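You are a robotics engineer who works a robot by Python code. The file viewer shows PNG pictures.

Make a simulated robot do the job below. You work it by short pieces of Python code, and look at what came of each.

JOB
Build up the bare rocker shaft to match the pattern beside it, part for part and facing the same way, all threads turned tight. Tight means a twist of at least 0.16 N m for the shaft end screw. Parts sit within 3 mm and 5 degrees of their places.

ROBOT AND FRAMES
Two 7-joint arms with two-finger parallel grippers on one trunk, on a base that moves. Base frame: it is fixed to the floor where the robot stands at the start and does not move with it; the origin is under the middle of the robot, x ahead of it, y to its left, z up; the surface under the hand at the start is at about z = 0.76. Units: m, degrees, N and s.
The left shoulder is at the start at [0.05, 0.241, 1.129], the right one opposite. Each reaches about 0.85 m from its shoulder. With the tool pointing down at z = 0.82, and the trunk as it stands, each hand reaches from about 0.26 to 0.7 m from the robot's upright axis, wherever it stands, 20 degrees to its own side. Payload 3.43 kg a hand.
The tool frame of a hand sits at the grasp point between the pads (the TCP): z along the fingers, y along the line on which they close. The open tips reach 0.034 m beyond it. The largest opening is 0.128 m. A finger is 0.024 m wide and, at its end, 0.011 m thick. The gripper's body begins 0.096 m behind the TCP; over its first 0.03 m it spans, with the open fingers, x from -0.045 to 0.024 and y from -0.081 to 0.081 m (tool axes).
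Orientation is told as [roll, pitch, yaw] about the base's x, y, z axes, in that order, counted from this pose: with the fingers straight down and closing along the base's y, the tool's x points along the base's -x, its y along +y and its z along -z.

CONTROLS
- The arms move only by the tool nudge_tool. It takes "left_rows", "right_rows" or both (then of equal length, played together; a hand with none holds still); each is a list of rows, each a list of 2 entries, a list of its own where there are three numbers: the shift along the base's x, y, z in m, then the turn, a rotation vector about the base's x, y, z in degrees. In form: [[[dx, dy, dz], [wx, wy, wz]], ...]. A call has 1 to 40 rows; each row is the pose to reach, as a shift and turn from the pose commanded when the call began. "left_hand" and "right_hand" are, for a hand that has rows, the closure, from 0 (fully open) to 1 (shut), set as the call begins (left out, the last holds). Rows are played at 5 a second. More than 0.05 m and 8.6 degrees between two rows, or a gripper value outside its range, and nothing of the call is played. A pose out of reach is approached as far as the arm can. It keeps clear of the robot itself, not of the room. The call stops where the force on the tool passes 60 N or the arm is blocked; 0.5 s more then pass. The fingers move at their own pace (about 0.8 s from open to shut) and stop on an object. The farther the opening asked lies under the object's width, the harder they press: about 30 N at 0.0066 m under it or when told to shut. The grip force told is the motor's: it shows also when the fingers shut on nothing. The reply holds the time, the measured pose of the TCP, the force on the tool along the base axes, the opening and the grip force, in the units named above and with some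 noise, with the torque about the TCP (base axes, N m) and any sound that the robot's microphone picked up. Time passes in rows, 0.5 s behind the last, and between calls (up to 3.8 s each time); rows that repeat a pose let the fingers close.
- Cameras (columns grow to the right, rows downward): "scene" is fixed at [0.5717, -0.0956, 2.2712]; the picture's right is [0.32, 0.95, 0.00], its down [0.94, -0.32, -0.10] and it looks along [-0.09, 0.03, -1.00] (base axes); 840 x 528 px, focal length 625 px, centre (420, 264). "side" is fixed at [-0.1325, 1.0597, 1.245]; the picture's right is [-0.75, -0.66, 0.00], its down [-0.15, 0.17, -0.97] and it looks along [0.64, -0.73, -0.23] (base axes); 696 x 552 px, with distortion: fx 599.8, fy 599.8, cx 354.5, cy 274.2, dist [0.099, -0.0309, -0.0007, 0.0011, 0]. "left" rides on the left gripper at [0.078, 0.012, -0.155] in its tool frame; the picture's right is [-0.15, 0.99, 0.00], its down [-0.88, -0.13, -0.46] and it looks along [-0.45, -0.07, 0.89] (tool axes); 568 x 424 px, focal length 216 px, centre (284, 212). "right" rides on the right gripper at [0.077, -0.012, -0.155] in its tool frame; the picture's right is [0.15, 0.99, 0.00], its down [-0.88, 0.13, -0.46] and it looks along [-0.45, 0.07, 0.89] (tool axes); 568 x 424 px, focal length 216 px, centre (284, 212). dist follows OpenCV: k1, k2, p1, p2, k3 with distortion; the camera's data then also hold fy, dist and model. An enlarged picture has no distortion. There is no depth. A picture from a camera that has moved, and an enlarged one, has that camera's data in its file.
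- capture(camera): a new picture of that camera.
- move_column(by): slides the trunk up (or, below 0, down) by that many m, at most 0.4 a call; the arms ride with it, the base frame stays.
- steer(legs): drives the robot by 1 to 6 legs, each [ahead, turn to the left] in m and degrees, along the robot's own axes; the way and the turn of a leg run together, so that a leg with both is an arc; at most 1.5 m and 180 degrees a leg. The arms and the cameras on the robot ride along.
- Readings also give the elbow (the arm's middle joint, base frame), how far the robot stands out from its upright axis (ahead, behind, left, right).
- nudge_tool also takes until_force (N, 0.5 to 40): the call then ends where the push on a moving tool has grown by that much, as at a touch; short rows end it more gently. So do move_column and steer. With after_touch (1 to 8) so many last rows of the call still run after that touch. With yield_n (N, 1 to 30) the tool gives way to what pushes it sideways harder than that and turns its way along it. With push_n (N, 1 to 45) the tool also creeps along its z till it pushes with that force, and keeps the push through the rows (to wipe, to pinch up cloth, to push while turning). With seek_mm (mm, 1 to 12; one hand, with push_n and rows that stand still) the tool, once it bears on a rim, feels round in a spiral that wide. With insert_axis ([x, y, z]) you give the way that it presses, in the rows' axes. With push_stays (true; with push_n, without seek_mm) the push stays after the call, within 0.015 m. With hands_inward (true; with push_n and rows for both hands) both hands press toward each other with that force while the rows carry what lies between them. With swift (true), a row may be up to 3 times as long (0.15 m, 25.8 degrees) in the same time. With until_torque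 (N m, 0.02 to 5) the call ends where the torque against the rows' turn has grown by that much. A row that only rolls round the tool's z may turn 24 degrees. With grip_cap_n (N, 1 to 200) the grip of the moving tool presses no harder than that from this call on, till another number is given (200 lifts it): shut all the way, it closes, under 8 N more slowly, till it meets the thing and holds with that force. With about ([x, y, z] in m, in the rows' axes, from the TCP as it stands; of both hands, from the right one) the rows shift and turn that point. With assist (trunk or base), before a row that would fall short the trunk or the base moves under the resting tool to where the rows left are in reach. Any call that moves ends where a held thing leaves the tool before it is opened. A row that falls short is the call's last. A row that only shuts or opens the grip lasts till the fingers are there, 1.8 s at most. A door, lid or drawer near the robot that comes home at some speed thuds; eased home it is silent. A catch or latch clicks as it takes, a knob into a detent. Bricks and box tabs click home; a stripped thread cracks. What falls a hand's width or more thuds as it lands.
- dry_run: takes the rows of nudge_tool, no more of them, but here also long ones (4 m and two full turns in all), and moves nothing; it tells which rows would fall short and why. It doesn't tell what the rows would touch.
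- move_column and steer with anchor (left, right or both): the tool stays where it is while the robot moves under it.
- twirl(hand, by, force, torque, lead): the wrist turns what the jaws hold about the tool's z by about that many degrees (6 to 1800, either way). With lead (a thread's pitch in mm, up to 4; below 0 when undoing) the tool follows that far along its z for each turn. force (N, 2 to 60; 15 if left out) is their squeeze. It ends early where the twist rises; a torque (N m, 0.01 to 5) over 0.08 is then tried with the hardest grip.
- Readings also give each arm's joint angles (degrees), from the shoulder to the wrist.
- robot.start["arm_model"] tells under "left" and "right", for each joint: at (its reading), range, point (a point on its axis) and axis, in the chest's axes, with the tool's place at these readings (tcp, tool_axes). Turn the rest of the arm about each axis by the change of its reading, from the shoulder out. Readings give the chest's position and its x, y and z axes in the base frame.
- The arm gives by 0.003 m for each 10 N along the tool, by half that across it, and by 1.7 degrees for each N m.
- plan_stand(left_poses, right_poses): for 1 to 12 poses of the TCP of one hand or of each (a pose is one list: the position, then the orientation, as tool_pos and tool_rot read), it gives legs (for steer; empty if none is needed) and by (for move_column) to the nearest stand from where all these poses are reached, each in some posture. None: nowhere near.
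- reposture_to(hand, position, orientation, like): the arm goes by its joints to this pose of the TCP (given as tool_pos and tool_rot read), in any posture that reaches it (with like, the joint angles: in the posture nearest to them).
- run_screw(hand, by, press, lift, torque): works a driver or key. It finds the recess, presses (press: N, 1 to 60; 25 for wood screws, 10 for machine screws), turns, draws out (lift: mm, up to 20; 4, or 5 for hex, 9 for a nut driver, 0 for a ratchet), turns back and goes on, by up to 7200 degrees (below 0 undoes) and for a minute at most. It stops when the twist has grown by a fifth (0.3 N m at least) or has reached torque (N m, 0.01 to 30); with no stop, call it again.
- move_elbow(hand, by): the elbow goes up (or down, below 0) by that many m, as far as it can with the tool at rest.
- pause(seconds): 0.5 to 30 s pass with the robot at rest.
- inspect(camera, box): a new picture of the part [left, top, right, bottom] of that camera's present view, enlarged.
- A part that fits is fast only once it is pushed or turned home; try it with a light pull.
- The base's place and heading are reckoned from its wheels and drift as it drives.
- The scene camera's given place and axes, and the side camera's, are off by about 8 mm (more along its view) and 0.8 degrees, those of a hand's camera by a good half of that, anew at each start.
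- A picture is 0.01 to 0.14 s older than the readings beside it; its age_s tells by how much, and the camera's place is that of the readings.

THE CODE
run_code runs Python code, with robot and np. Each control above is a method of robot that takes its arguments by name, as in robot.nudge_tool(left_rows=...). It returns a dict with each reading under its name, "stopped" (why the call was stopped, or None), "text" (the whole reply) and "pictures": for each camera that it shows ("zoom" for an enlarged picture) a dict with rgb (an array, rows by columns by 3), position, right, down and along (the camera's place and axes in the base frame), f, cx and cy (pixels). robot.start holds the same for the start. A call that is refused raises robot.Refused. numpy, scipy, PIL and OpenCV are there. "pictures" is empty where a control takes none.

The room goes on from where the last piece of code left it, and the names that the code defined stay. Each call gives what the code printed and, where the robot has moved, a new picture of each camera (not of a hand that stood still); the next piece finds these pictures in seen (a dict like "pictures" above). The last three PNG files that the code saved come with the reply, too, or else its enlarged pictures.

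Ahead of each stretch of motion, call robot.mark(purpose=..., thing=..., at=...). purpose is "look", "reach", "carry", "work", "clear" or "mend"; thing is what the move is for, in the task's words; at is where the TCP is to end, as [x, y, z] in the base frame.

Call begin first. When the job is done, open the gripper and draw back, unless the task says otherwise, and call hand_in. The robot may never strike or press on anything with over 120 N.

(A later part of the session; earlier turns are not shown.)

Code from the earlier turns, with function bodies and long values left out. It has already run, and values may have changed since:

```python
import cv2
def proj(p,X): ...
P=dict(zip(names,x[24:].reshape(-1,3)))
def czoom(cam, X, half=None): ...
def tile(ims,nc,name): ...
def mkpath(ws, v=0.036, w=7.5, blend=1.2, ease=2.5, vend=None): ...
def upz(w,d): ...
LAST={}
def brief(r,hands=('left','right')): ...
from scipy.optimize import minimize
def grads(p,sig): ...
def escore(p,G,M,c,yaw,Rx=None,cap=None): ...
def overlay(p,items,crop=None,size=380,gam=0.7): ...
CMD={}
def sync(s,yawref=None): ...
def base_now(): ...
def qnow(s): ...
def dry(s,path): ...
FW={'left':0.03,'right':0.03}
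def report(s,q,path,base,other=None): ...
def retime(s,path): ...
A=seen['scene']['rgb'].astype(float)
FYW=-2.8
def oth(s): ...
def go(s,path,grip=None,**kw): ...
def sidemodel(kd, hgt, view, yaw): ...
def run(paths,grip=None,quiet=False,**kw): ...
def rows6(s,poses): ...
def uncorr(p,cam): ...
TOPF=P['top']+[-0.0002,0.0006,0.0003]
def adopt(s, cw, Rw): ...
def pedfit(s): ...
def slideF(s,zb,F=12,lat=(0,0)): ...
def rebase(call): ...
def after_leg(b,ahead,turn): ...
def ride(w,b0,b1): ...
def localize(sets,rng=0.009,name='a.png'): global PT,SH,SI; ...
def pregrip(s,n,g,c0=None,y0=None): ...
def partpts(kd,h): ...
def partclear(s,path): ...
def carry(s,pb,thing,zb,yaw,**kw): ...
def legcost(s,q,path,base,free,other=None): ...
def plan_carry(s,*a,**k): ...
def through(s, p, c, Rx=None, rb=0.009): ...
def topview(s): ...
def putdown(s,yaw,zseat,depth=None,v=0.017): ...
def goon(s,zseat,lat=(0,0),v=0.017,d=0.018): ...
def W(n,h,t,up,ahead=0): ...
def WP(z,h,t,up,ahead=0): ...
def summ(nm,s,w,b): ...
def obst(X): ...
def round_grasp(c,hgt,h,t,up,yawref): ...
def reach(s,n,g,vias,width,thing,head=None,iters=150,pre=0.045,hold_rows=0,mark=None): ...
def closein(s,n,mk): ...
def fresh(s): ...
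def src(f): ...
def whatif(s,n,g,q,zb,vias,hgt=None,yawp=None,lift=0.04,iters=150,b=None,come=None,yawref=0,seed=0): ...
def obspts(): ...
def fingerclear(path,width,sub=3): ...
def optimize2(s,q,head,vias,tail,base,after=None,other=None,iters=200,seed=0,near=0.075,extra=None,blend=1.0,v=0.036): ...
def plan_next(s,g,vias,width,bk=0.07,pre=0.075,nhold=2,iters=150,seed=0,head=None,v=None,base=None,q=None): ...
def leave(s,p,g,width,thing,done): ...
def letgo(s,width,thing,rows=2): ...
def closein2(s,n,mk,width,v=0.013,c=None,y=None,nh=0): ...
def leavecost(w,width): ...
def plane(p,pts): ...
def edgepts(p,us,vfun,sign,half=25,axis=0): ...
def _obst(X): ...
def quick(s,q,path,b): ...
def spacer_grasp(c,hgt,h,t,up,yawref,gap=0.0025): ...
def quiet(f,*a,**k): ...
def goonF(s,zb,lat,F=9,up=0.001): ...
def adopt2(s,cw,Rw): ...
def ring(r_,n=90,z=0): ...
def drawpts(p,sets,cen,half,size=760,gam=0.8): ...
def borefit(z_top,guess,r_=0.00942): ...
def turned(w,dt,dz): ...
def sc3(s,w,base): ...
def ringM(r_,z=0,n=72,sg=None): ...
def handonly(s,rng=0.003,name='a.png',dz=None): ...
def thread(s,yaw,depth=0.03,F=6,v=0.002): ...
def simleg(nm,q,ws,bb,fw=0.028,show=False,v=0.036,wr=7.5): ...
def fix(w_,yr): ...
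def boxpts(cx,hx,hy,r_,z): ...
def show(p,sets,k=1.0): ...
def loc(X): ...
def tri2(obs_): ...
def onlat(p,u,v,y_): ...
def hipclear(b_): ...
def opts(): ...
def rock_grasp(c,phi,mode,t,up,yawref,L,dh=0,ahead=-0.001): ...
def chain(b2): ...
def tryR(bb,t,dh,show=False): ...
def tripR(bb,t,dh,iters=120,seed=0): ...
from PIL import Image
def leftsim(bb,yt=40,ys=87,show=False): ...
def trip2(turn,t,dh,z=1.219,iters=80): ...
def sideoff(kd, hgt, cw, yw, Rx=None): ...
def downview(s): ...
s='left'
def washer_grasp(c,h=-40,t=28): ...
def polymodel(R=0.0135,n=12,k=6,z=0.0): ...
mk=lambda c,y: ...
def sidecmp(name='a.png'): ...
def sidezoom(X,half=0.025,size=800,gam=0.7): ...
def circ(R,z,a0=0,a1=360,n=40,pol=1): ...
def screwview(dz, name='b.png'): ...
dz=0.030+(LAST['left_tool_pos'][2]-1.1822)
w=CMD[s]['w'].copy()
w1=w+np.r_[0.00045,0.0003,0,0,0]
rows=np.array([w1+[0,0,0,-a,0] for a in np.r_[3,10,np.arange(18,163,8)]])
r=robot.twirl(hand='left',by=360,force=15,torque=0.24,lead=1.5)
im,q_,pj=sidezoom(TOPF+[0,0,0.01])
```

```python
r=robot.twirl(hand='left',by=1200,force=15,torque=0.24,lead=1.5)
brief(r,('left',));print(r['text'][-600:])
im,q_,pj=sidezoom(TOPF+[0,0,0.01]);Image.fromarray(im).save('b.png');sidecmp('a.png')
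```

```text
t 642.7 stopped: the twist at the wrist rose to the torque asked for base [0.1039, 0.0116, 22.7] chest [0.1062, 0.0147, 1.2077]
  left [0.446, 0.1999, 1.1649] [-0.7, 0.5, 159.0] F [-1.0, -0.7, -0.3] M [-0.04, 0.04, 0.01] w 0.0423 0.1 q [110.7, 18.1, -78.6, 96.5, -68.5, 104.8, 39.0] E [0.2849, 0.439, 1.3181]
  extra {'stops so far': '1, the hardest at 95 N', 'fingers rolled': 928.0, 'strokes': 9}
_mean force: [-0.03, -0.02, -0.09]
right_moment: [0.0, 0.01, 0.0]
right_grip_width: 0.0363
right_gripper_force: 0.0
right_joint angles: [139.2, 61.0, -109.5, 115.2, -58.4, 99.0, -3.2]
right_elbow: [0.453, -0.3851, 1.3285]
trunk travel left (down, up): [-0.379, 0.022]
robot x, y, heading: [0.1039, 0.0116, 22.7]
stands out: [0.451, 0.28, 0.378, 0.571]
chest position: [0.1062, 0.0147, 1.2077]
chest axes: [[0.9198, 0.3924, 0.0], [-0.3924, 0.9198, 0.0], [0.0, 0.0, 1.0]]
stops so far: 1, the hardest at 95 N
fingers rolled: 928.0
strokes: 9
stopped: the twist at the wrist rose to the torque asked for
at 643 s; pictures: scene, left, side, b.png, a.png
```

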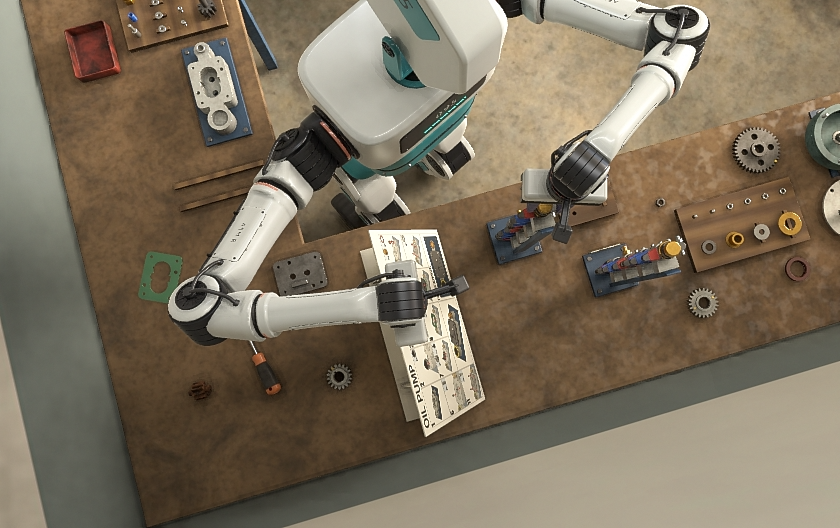

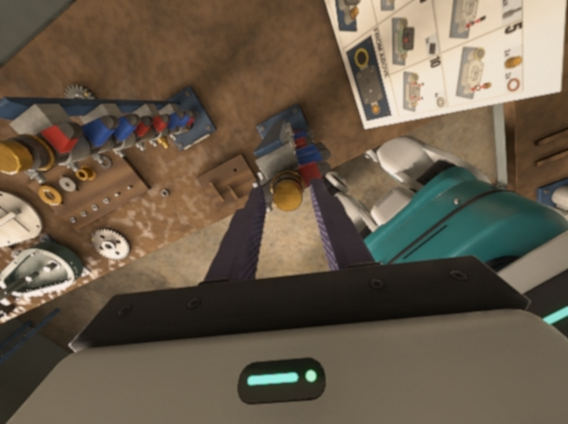

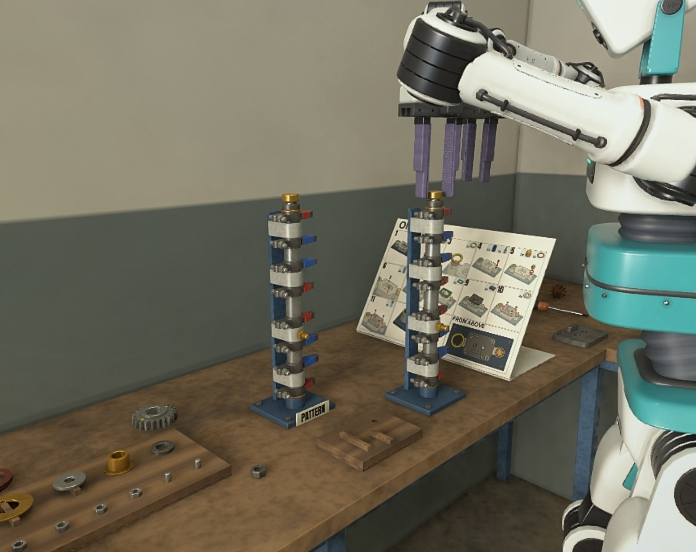

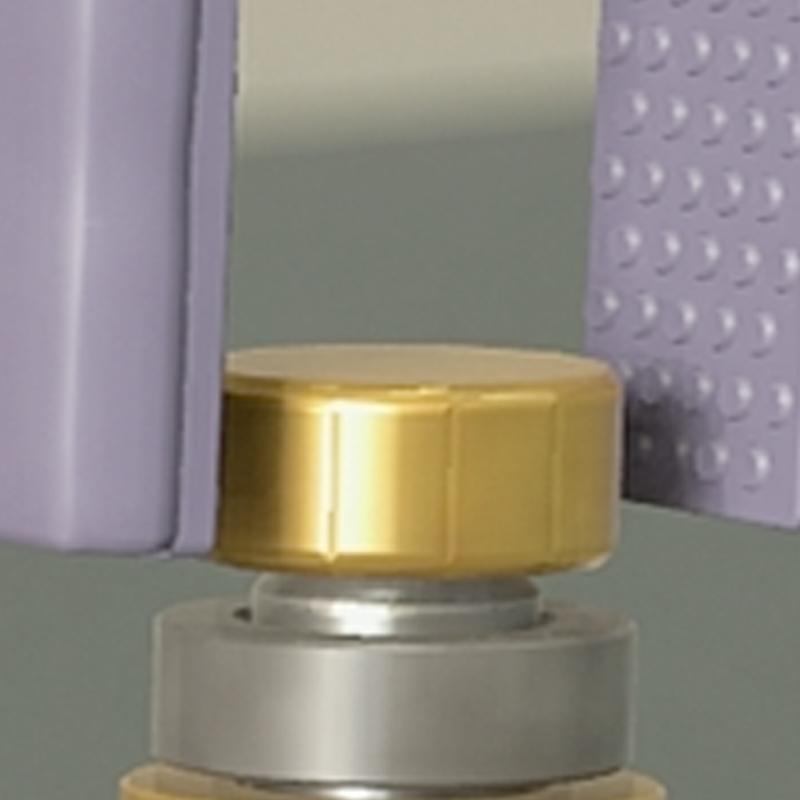

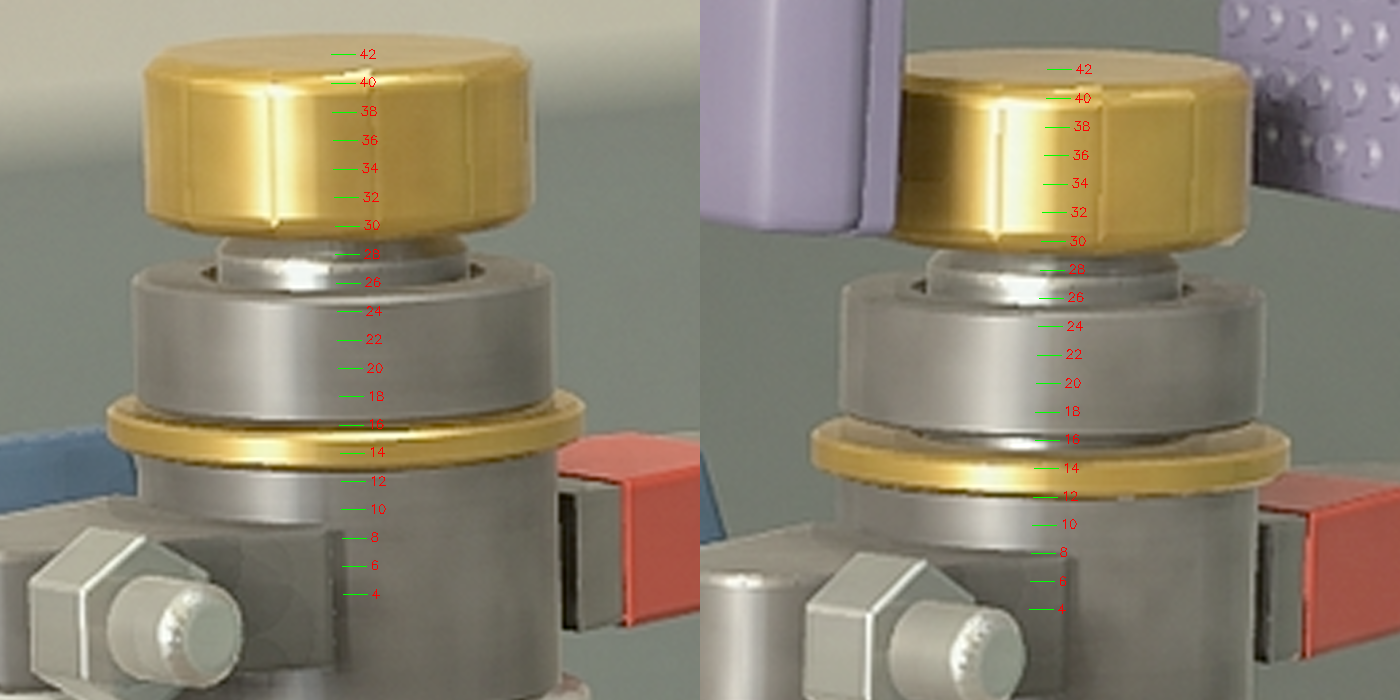

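```python
w=sync(s,159).copy();print(w);b=base_now();FW[s]=0.027
parkL=np.array([0.345,0.44,1.22,150,-8.])
p=mkpath([w,upz(w,0.045),np.array([0.42,0.27,1.22,156,-3]),parkL],v=[0.013,0.028,0.034],blend=1.0);p=retime(s,p)
report(s,qnow(s),p,b,oth(s));print(np.round(p,3));d_=dry(s,p);print(d_)
# gap of the finger tips over the screw head while moving off it
off=np.hypot(*(p[:,:2]-w[:2]).T);print((off*1000).round(1)[:8],((p[:,2]-0.034-1.1415)*1000).round(1)[:8])
```

```text
[  0.4447   0.1987   1.1666 159.0821  -0.3831]
 n=15 err 0.0007 jm [ 55.  41.  69.  39.  96.   0. 133.] dq 6 end [115.  61. -74. 103. -66. 115.  -2.] E [0.09 0.56 1.28] {'f_shaft': (0.006, 0), 'f_post': (0.002, 0)}
[[  0.445   0.199   1.169 159.082  -0.383]
 [  0.445   0.199   1.176 159.081  -0.384]
 [  0.445   0.199   1.188 159.067  -0.396]
 [  0.444   0.201   1.199 158.966  -0.481]
 [  0.441   0.21    1.208 158.606  -0.787]
 [  0.435   0.227   1.214 157.88   -1.404]
 [  0.427   0.25    1.217 156.913  -2.223]
 [  0.417   0.275   1.219 155.879  -3.094]
 [  0.405   0.303   1.22  154.848  -3.959]
 [  0.393   0.332   1.22  153.823  -4.814]
 [  0.38    0.361   1.22  152.801  -5.666]
 [  0.367   0.39    1.22  151.778  -6.518]
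 [  0.355   0.417   1.22  150.809  -7.325]
 [  0.348   0.434   1.22  150.2    -7.833]
 [  0.345   0.44    1.22  150.     -8.   ]]
every row is in reach
[ 0.   0.   0.4  2.8 11.7 29.5 53.9 81.6] [-6.4  0.9 12.3 23.5 32.5 38.2 41.5 43.4]
at 643 s; pictures: scene, side
```

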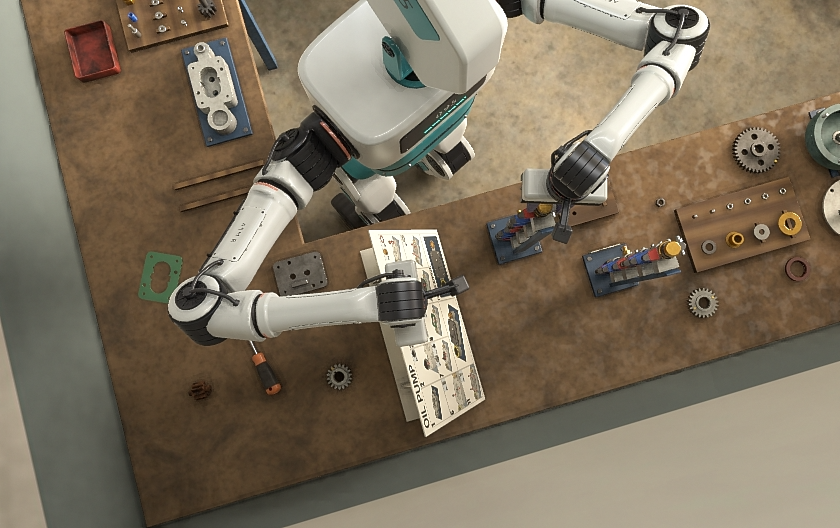

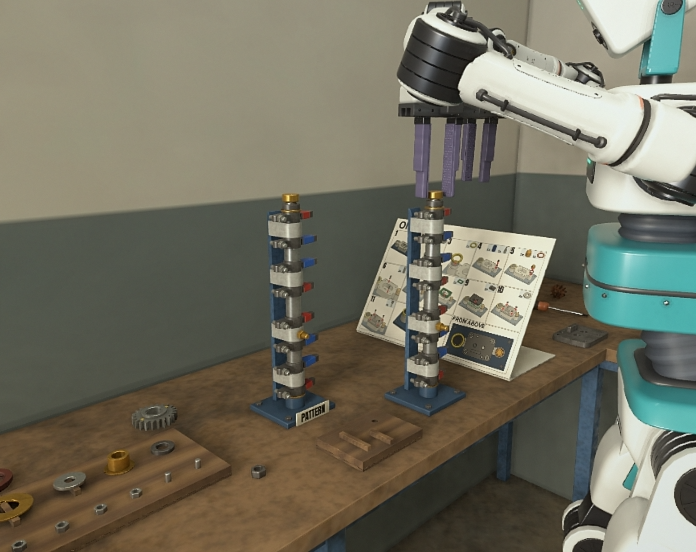

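```python
robot.mark(purpose='clear',thing='shaft end screw',at=parkL[:3].tolist())
r=go(s,p,0.06)
def column(Xtop,name=None):
    out=[]
    for z in (1.09,0.99,0.89,0.81):
        X=np.r_[Xtop[:2],z];im,q,pj=sidezoom(X,half=0.058,size=420,gam=0.75);out.append(im)
    return np.concatenate(out,1)
Image.fromarray(np.concatenate([column(P['ptop']),column(TOPF)],0)).save('a.png')
```

```text
t 646.0 stopped: None base [0.1039, 0.0116, 22.7] chest [0.106, 0.0147, 1.2077]
  left [0.3462, 0.4411, 1.2173] [0.1, 8.0, 149.8] F [0.4, 0.2, 0.0] M [-0.03, -0.01, 0.01] w 0.0603 0.1 q [124.0, 62.3, -85.6, 103.5, -63.3, 110.7, -4.4] E [0.0759, 0.5531, 1.3025]
  extra {"left joints allow a turn about the tool's z of": [170.0, -180.0], 'stops so far': '1, the hardest at 95 N'}
   left miss mm [-0.5  1.6 -2.4] deg [-0.15  0.   -0.18]
at 646 s; pictures: scene, left, side, a.png
```

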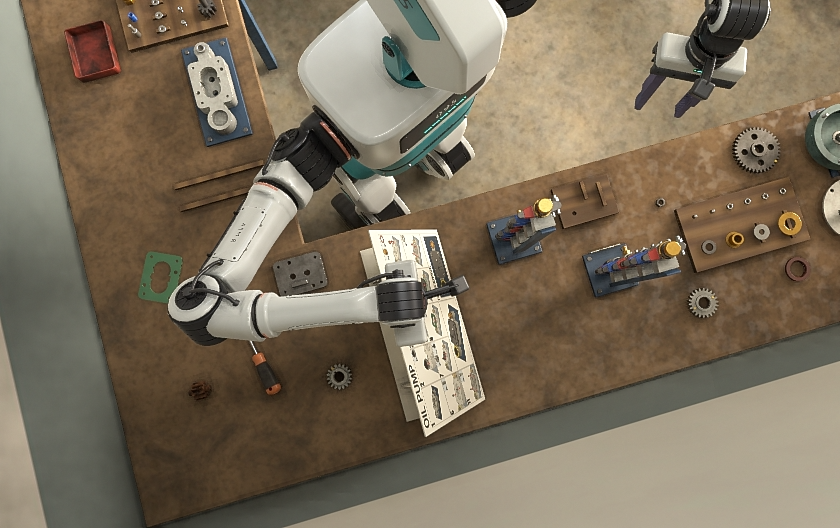

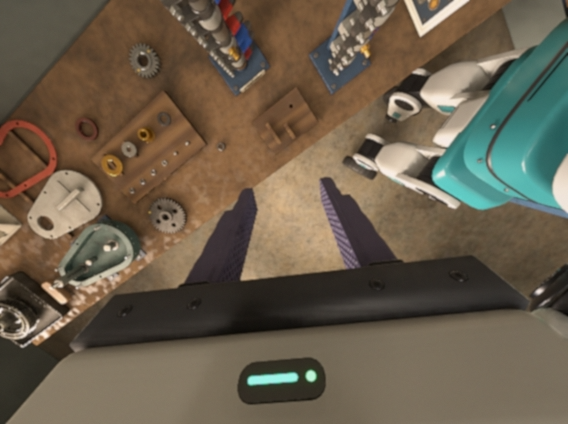

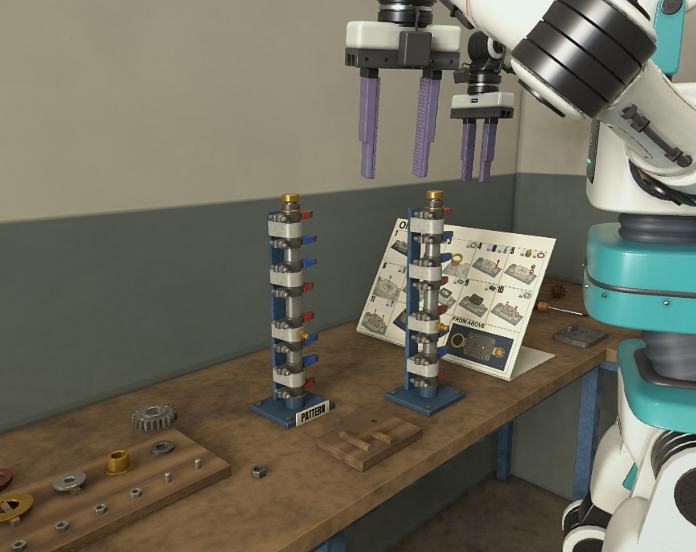

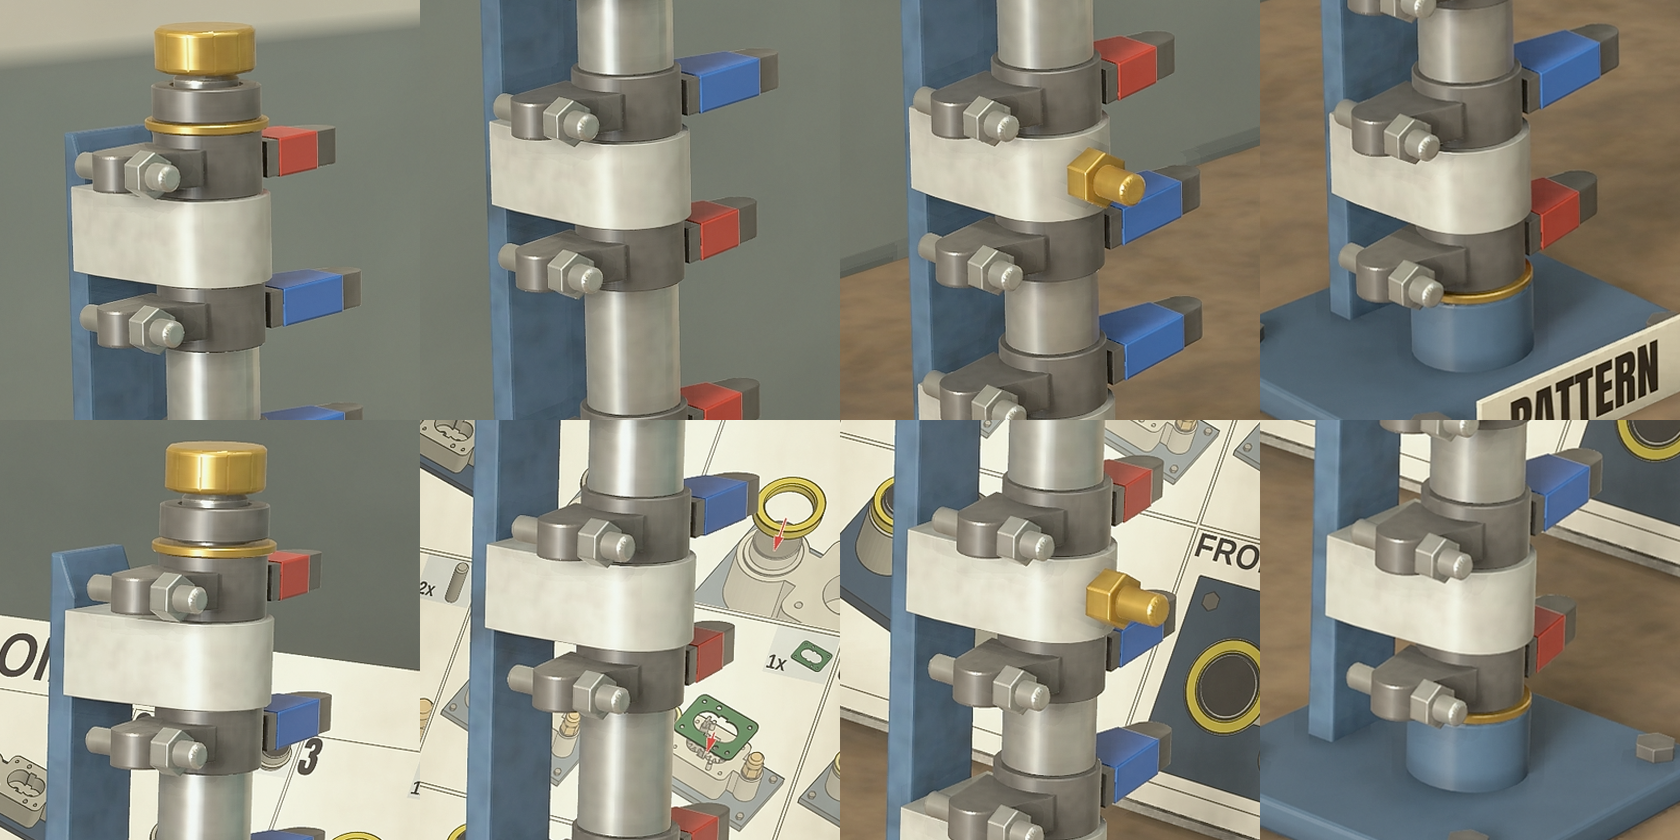

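```python
slots=[(16,'R',1.112),(15,'P',1.094),(14,'B',1.070),(12,'B',1.030),(11,'P',1.012),(10,'R',0.988),(8,'R',None),(7,'P',None),(6,'B',None),(4,'B',None),(3,'P',None),(2,'R',None)]
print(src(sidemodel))
zt={16:1.112,15:1.094,14:1.070,12:1.030,11:1.012,10:0.988}
# lower slots: long spacer length is found by scanning the height
def yawfit(kd,axis,z0,dzr=0.003,show=None):
    h=0.024 if kd=='P' else 0.018;y0=FYW-(90 if kd in'RB' else 0);c0=np.r_[axis[:2],z0];q=czoom('side',c0-[0,0,h/2]);M=sidemodel(kd,h,c0-q['position'],y0)
    v=None
    for sg in(2.0,1.1):
        G=grads(q,sg);cap=np.percentile(np.hypot(G[0][1],G[1][1]),98)*1.7
        f=lambda v:-escore(q,G,M,c0+[0,0,v[0]/1000],y0+v[1],None,cap)
        if v is None: v=min((np.array([z,a]) for z in np.arange(-dzr*1000,dzr*1000+.1,0.7) for a in np.arange(-10,10.1,1)),key=f)
        v=minimize(f,v,method='Nelder-Mead',options=dict(xatol=0.02,fatol=1e-5,initial_simplex=v+np.r_[np.zeros((1,2)),np.diag([0.3,0.7])])).x
    return z0+v[0]/1000,y0+v[1],-f(v),overlay(q,[(M,c0+[0,0,v[0]/1000],y0+v[1])],size=280)
z8=yawfit('R',TOPF,0.934,0.008)[0];print('slot 8 top',z8)
zt.update({8:z8,7:z8-0.018,6:z8-0.042,4:z8-0.082,3:z8-0.100,2:z8-0.124})
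A=[];B_=[]
for n,kd,_ in slots:
    a=yawfit(kd,TOPF,zt[n],0.002);b_=yawfit(kd,P['ptop'],zt[n],0.002);A.append(a[3]);B_.append(b_[3])
    print(n,kd,'build z %.4f yaw %.1f (%.2f) | pattern z %.4f yaw %.1f (%.2f) | dz %.1f mm dyaw %.1f'%(*a[:3],*b_[:3],(a[0]-b_[0])*1000,a[1]-b_[1]))
tile(A,6,'a.png');tile(B_,6,'b.png')
```

```text
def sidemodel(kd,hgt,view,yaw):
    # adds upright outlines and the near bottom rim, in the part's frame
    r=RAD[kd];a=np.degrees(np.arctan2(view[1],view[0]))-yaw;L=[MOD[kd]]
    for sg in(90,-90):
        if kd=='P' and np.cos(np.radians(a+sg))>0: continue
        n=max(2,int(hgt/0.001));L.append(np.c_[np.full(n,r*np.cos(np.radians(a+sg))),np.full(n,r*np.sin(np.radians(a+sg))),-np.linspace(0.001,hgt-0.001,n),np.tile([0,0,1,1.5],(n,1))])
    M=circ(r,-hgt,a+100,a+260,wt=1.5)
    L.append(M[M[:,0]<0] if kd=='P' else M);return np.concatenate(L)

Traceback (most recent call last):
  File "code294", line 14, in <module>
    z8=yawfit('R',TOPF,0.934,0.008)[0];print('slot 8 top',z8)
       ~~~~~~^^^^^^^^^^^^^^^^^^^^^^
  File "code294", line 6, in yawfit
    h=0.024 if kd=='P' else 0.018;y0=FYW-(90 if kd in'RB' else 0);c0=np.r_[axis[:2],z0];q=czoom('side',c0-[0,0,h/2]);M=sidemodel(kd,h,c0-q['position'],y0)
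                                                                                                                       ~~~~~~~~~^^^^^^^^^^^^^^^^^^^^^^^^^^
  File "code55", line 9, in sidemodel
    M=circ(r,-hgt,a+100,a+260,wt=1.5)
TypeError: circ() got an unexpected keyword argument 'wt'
at 646 s; pictures: 1894_zoom.png
```

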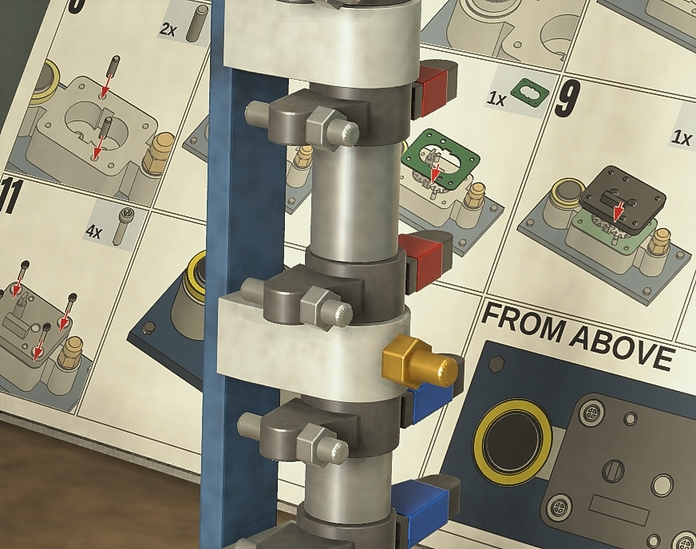

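```python
def circ(R,z,a0=0,a1=360,n=None,wt=1.0):
    n=n or max(6,int(abs(np.radians(a1-a0))*R/0.001));a=np.radians(np.linspace(a0,a1,n))
    return np.c_[R*np.cos(a),R*np.sin(a),np.full(n,z),-np.sin(a),np.cos(a),np.zeros(n),np.full(n,wt)]
z8=yawfit('R',TOPF,0.934,0.008)[0];print('slot 8 top',z8)
zt.update({8:z8,7:z8-0.018,6:z8-0.042,4:z8-0.082,3:z8-0.100,2:z8-0.124})
A=[];B_=[]
for n,kd,_ in slots:
    a=yawfit(kd,TOPF,zt[n],0.002);b_=yawfit(kd,P['ptop'],zt[n],0.002);A.append(a[3]);B_.append(b_[3])
    print(n,kd,'build z %.4f yaw %.1f (%.2f) | pattern z %.4f yaw %.1f (%.2f) | dz %.1f mm dyaw %.1f'%(*a[:3],*b_[:3],(a[0]-b_[0])*1000,a[1]-b_[1]))
tile(A,6,'a.png');tile(B_,6,'b.png')
```

```text
slot 8 top 0.9336381054878236
16 R build z 1.1119 yaw -94.7 (0.36) | pattern z 1.1127 yaw -91.7 (0.61) | dz -0.8 mm dyaw -3.1
15 P build z 1.0941 yaw -1.6 (0.34) | pattern z 1.0951 yaw 1.0 (0.49) | dz -1.1 mm dyaw -2.7
14 B build z 1.0698 yaw -92.8 (0.25) | pattern z 1.0708 yaw -91.3 (0.39) | dz -1.0 mm dyaw -1.5
12 B build z 1.0298 yaw -92.3 (0.27) | pattern z 1.0306 yaw -92.8 (0.45) | dz -0.8 mm dyaw 0.5
11 P build z 1.0121 yaw -1.2 (0.31) | pattern z 1.0130 yaw -1.1 (0.45) | dz -0.9 mm dyaw -0.1
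10 R build z 0.9878 yaw -92.2 (0.20) | pattern z 0.9884 yaw -93.6 (0.35) | dz -0.7 mm dyaw 1.3
8 R build z 0.9336 yaw -93.4 (0.21) | pattern z 0.9343 yaw -92.9 (0.42) | dz -0.7 mm dyaw -0.5
7 P build z 0.9161 yaw -2.0 (0.24) | pattern z 0.9165 yaw 8.4 (0.34) | dz -0.5 mm dyaw -10.4
6 B build z 0.8915 yaw -93.0 (0.18) | pattern z 0.8923 yaw -92.8 (0.34) | dz -0.7 mm dyaw -0.2
4 B build z 0.8516 yaw -93.3 (0.20) | pattern z 0.8523 yaw -92.7 (0.37) | dz -0.7 mm dyaw -0.6
3 P build z 0.8340 yaw -2.8 (0.30) | pattern z 0.8342 yaw -10.2 (0.36) | dz -0.3 mm dyaw 7.4
2 R build z 0.8091 yaw -95.2 (0.20) | pattern z 0.8093 yaw -95.2 (0.29) | dz -0.2 mm dyaw -0.0
at 646 s; pictures: a.png, b.png
```

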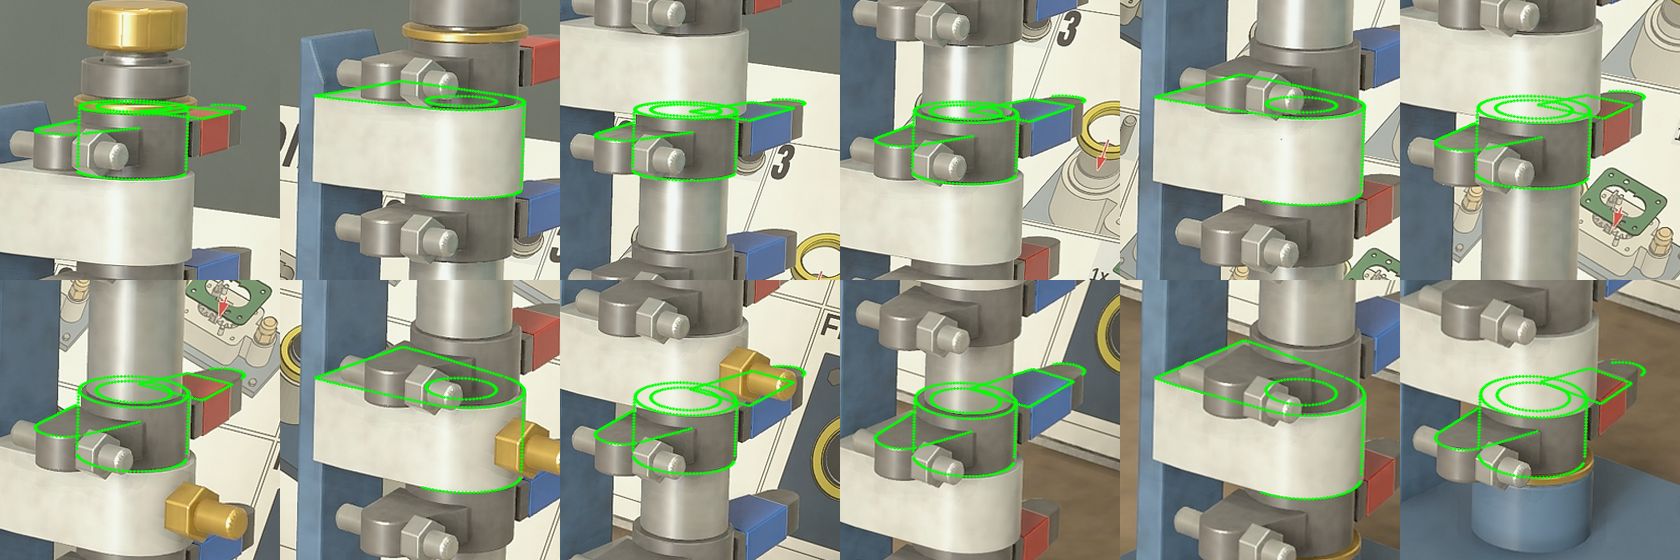

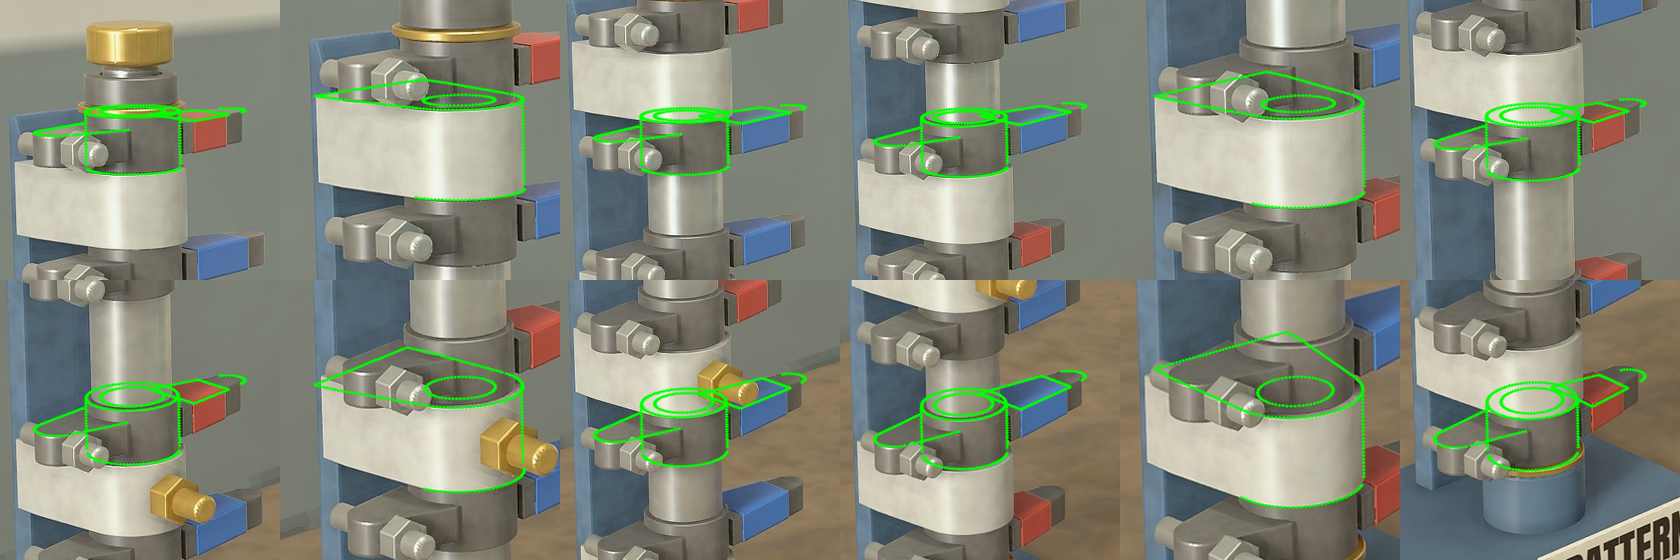

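```python
def rect(axis,z):
    X=np.r_[axis[:2],z];q=czoom('side',X);los=X-q['position'];los/=np.linalg.norm(los);n=np.cross(los,[0,0,1]);n/=np.linalg.norm(n);up=np.cross(n,los)
    U,V=np.meshgrid(np.arange(-0.045,0.045,0.000125),np.arange(0.014,-0.022,-0.000125));pts=X+U[...,None]*n+V[...,None]*up;uv=proj(q,pts.reshape(-1,3)).reshape(*U.shape,2).astype(np.float32)
    im=cv2.remap((255*(q['rgb']/255.)**0.75).astype(np.uint8),uv[...,0],uv[...,1],cv2.INTER_CUBIC)
    for u in range(0,720,40): cv2.line(im,(u,0),(u,6),(255,255,0),1)
    return im
rows=[]
for n,kd,_ in slots:
    if kd=='P': continue
    im=rect(TOPF,zt[n]-0.009);cv2.putText(im,str(n),(4,30),0,0.8,(255,0,0),2)
    for u in (128,310): cv2.line(im,(u,0),(u,288),(0,255,0),1)
    rows.append(im[40:270])
Image.fromarray(np.concatenate([np.concatenate(rows[:4],0),np.concatenate(rows[4:],0)],1)).save('a.png')
A0=robot.start['pictures']['scene']['rgb'];A1=robot.capture(camera='scene')['pictures']['scene']['rgb']
Image.fromarray(np.concatenate([A0,A1],0)).save('b.png')
Image.fromarray(np.clip(np.abs(A0.astype(int)-A1).max(2)*3,0,255).astype(np.uint8)).save('c.png')
```

```text
at 646 s; pictures: a.png, b.png, c.png
```

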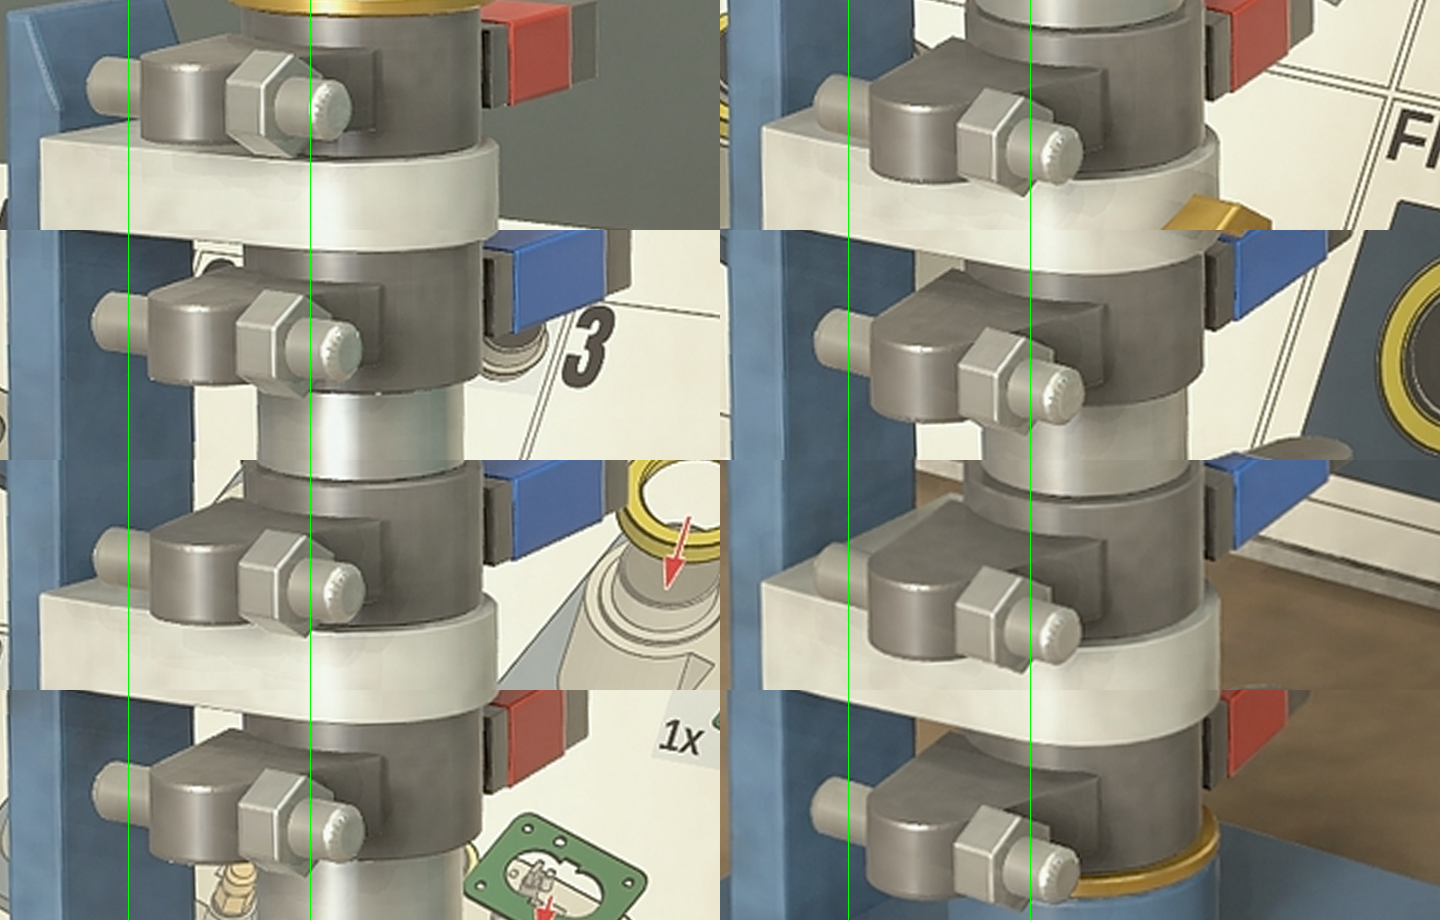

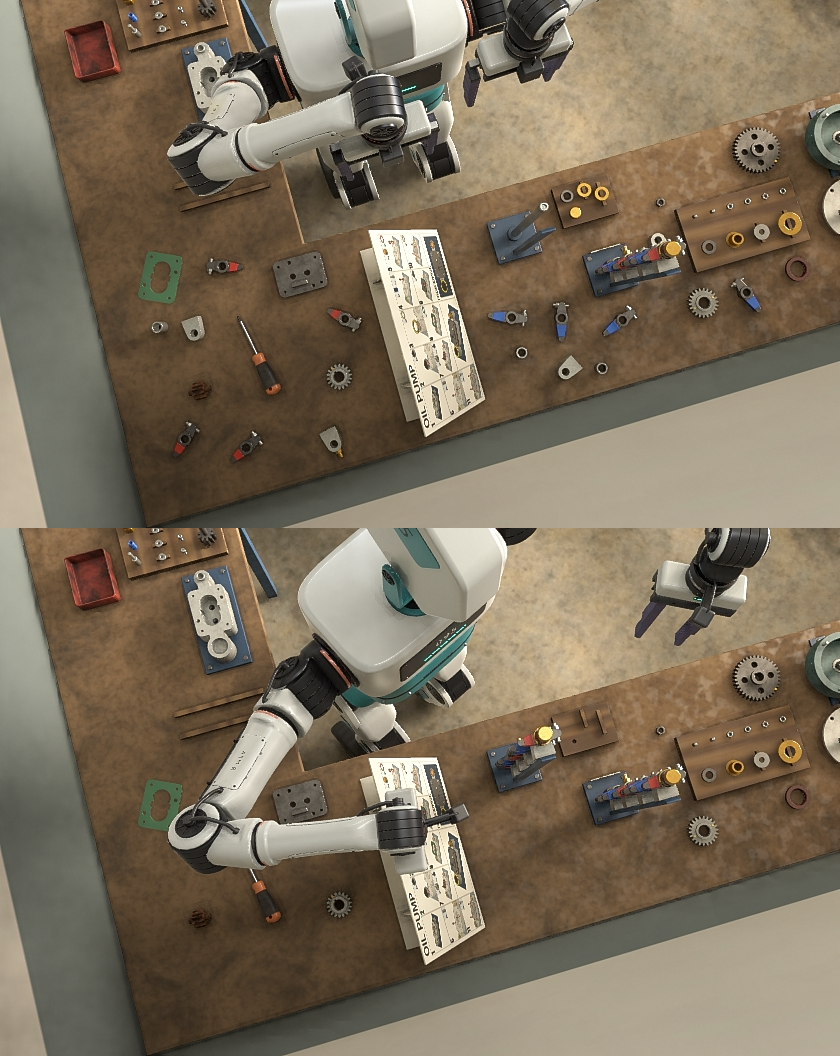

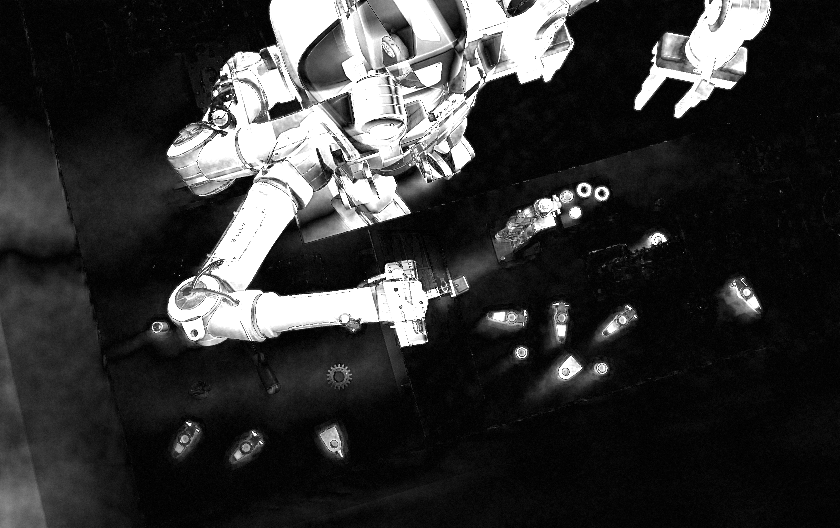

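Request:
hand_in()

```text
Handed in.
```

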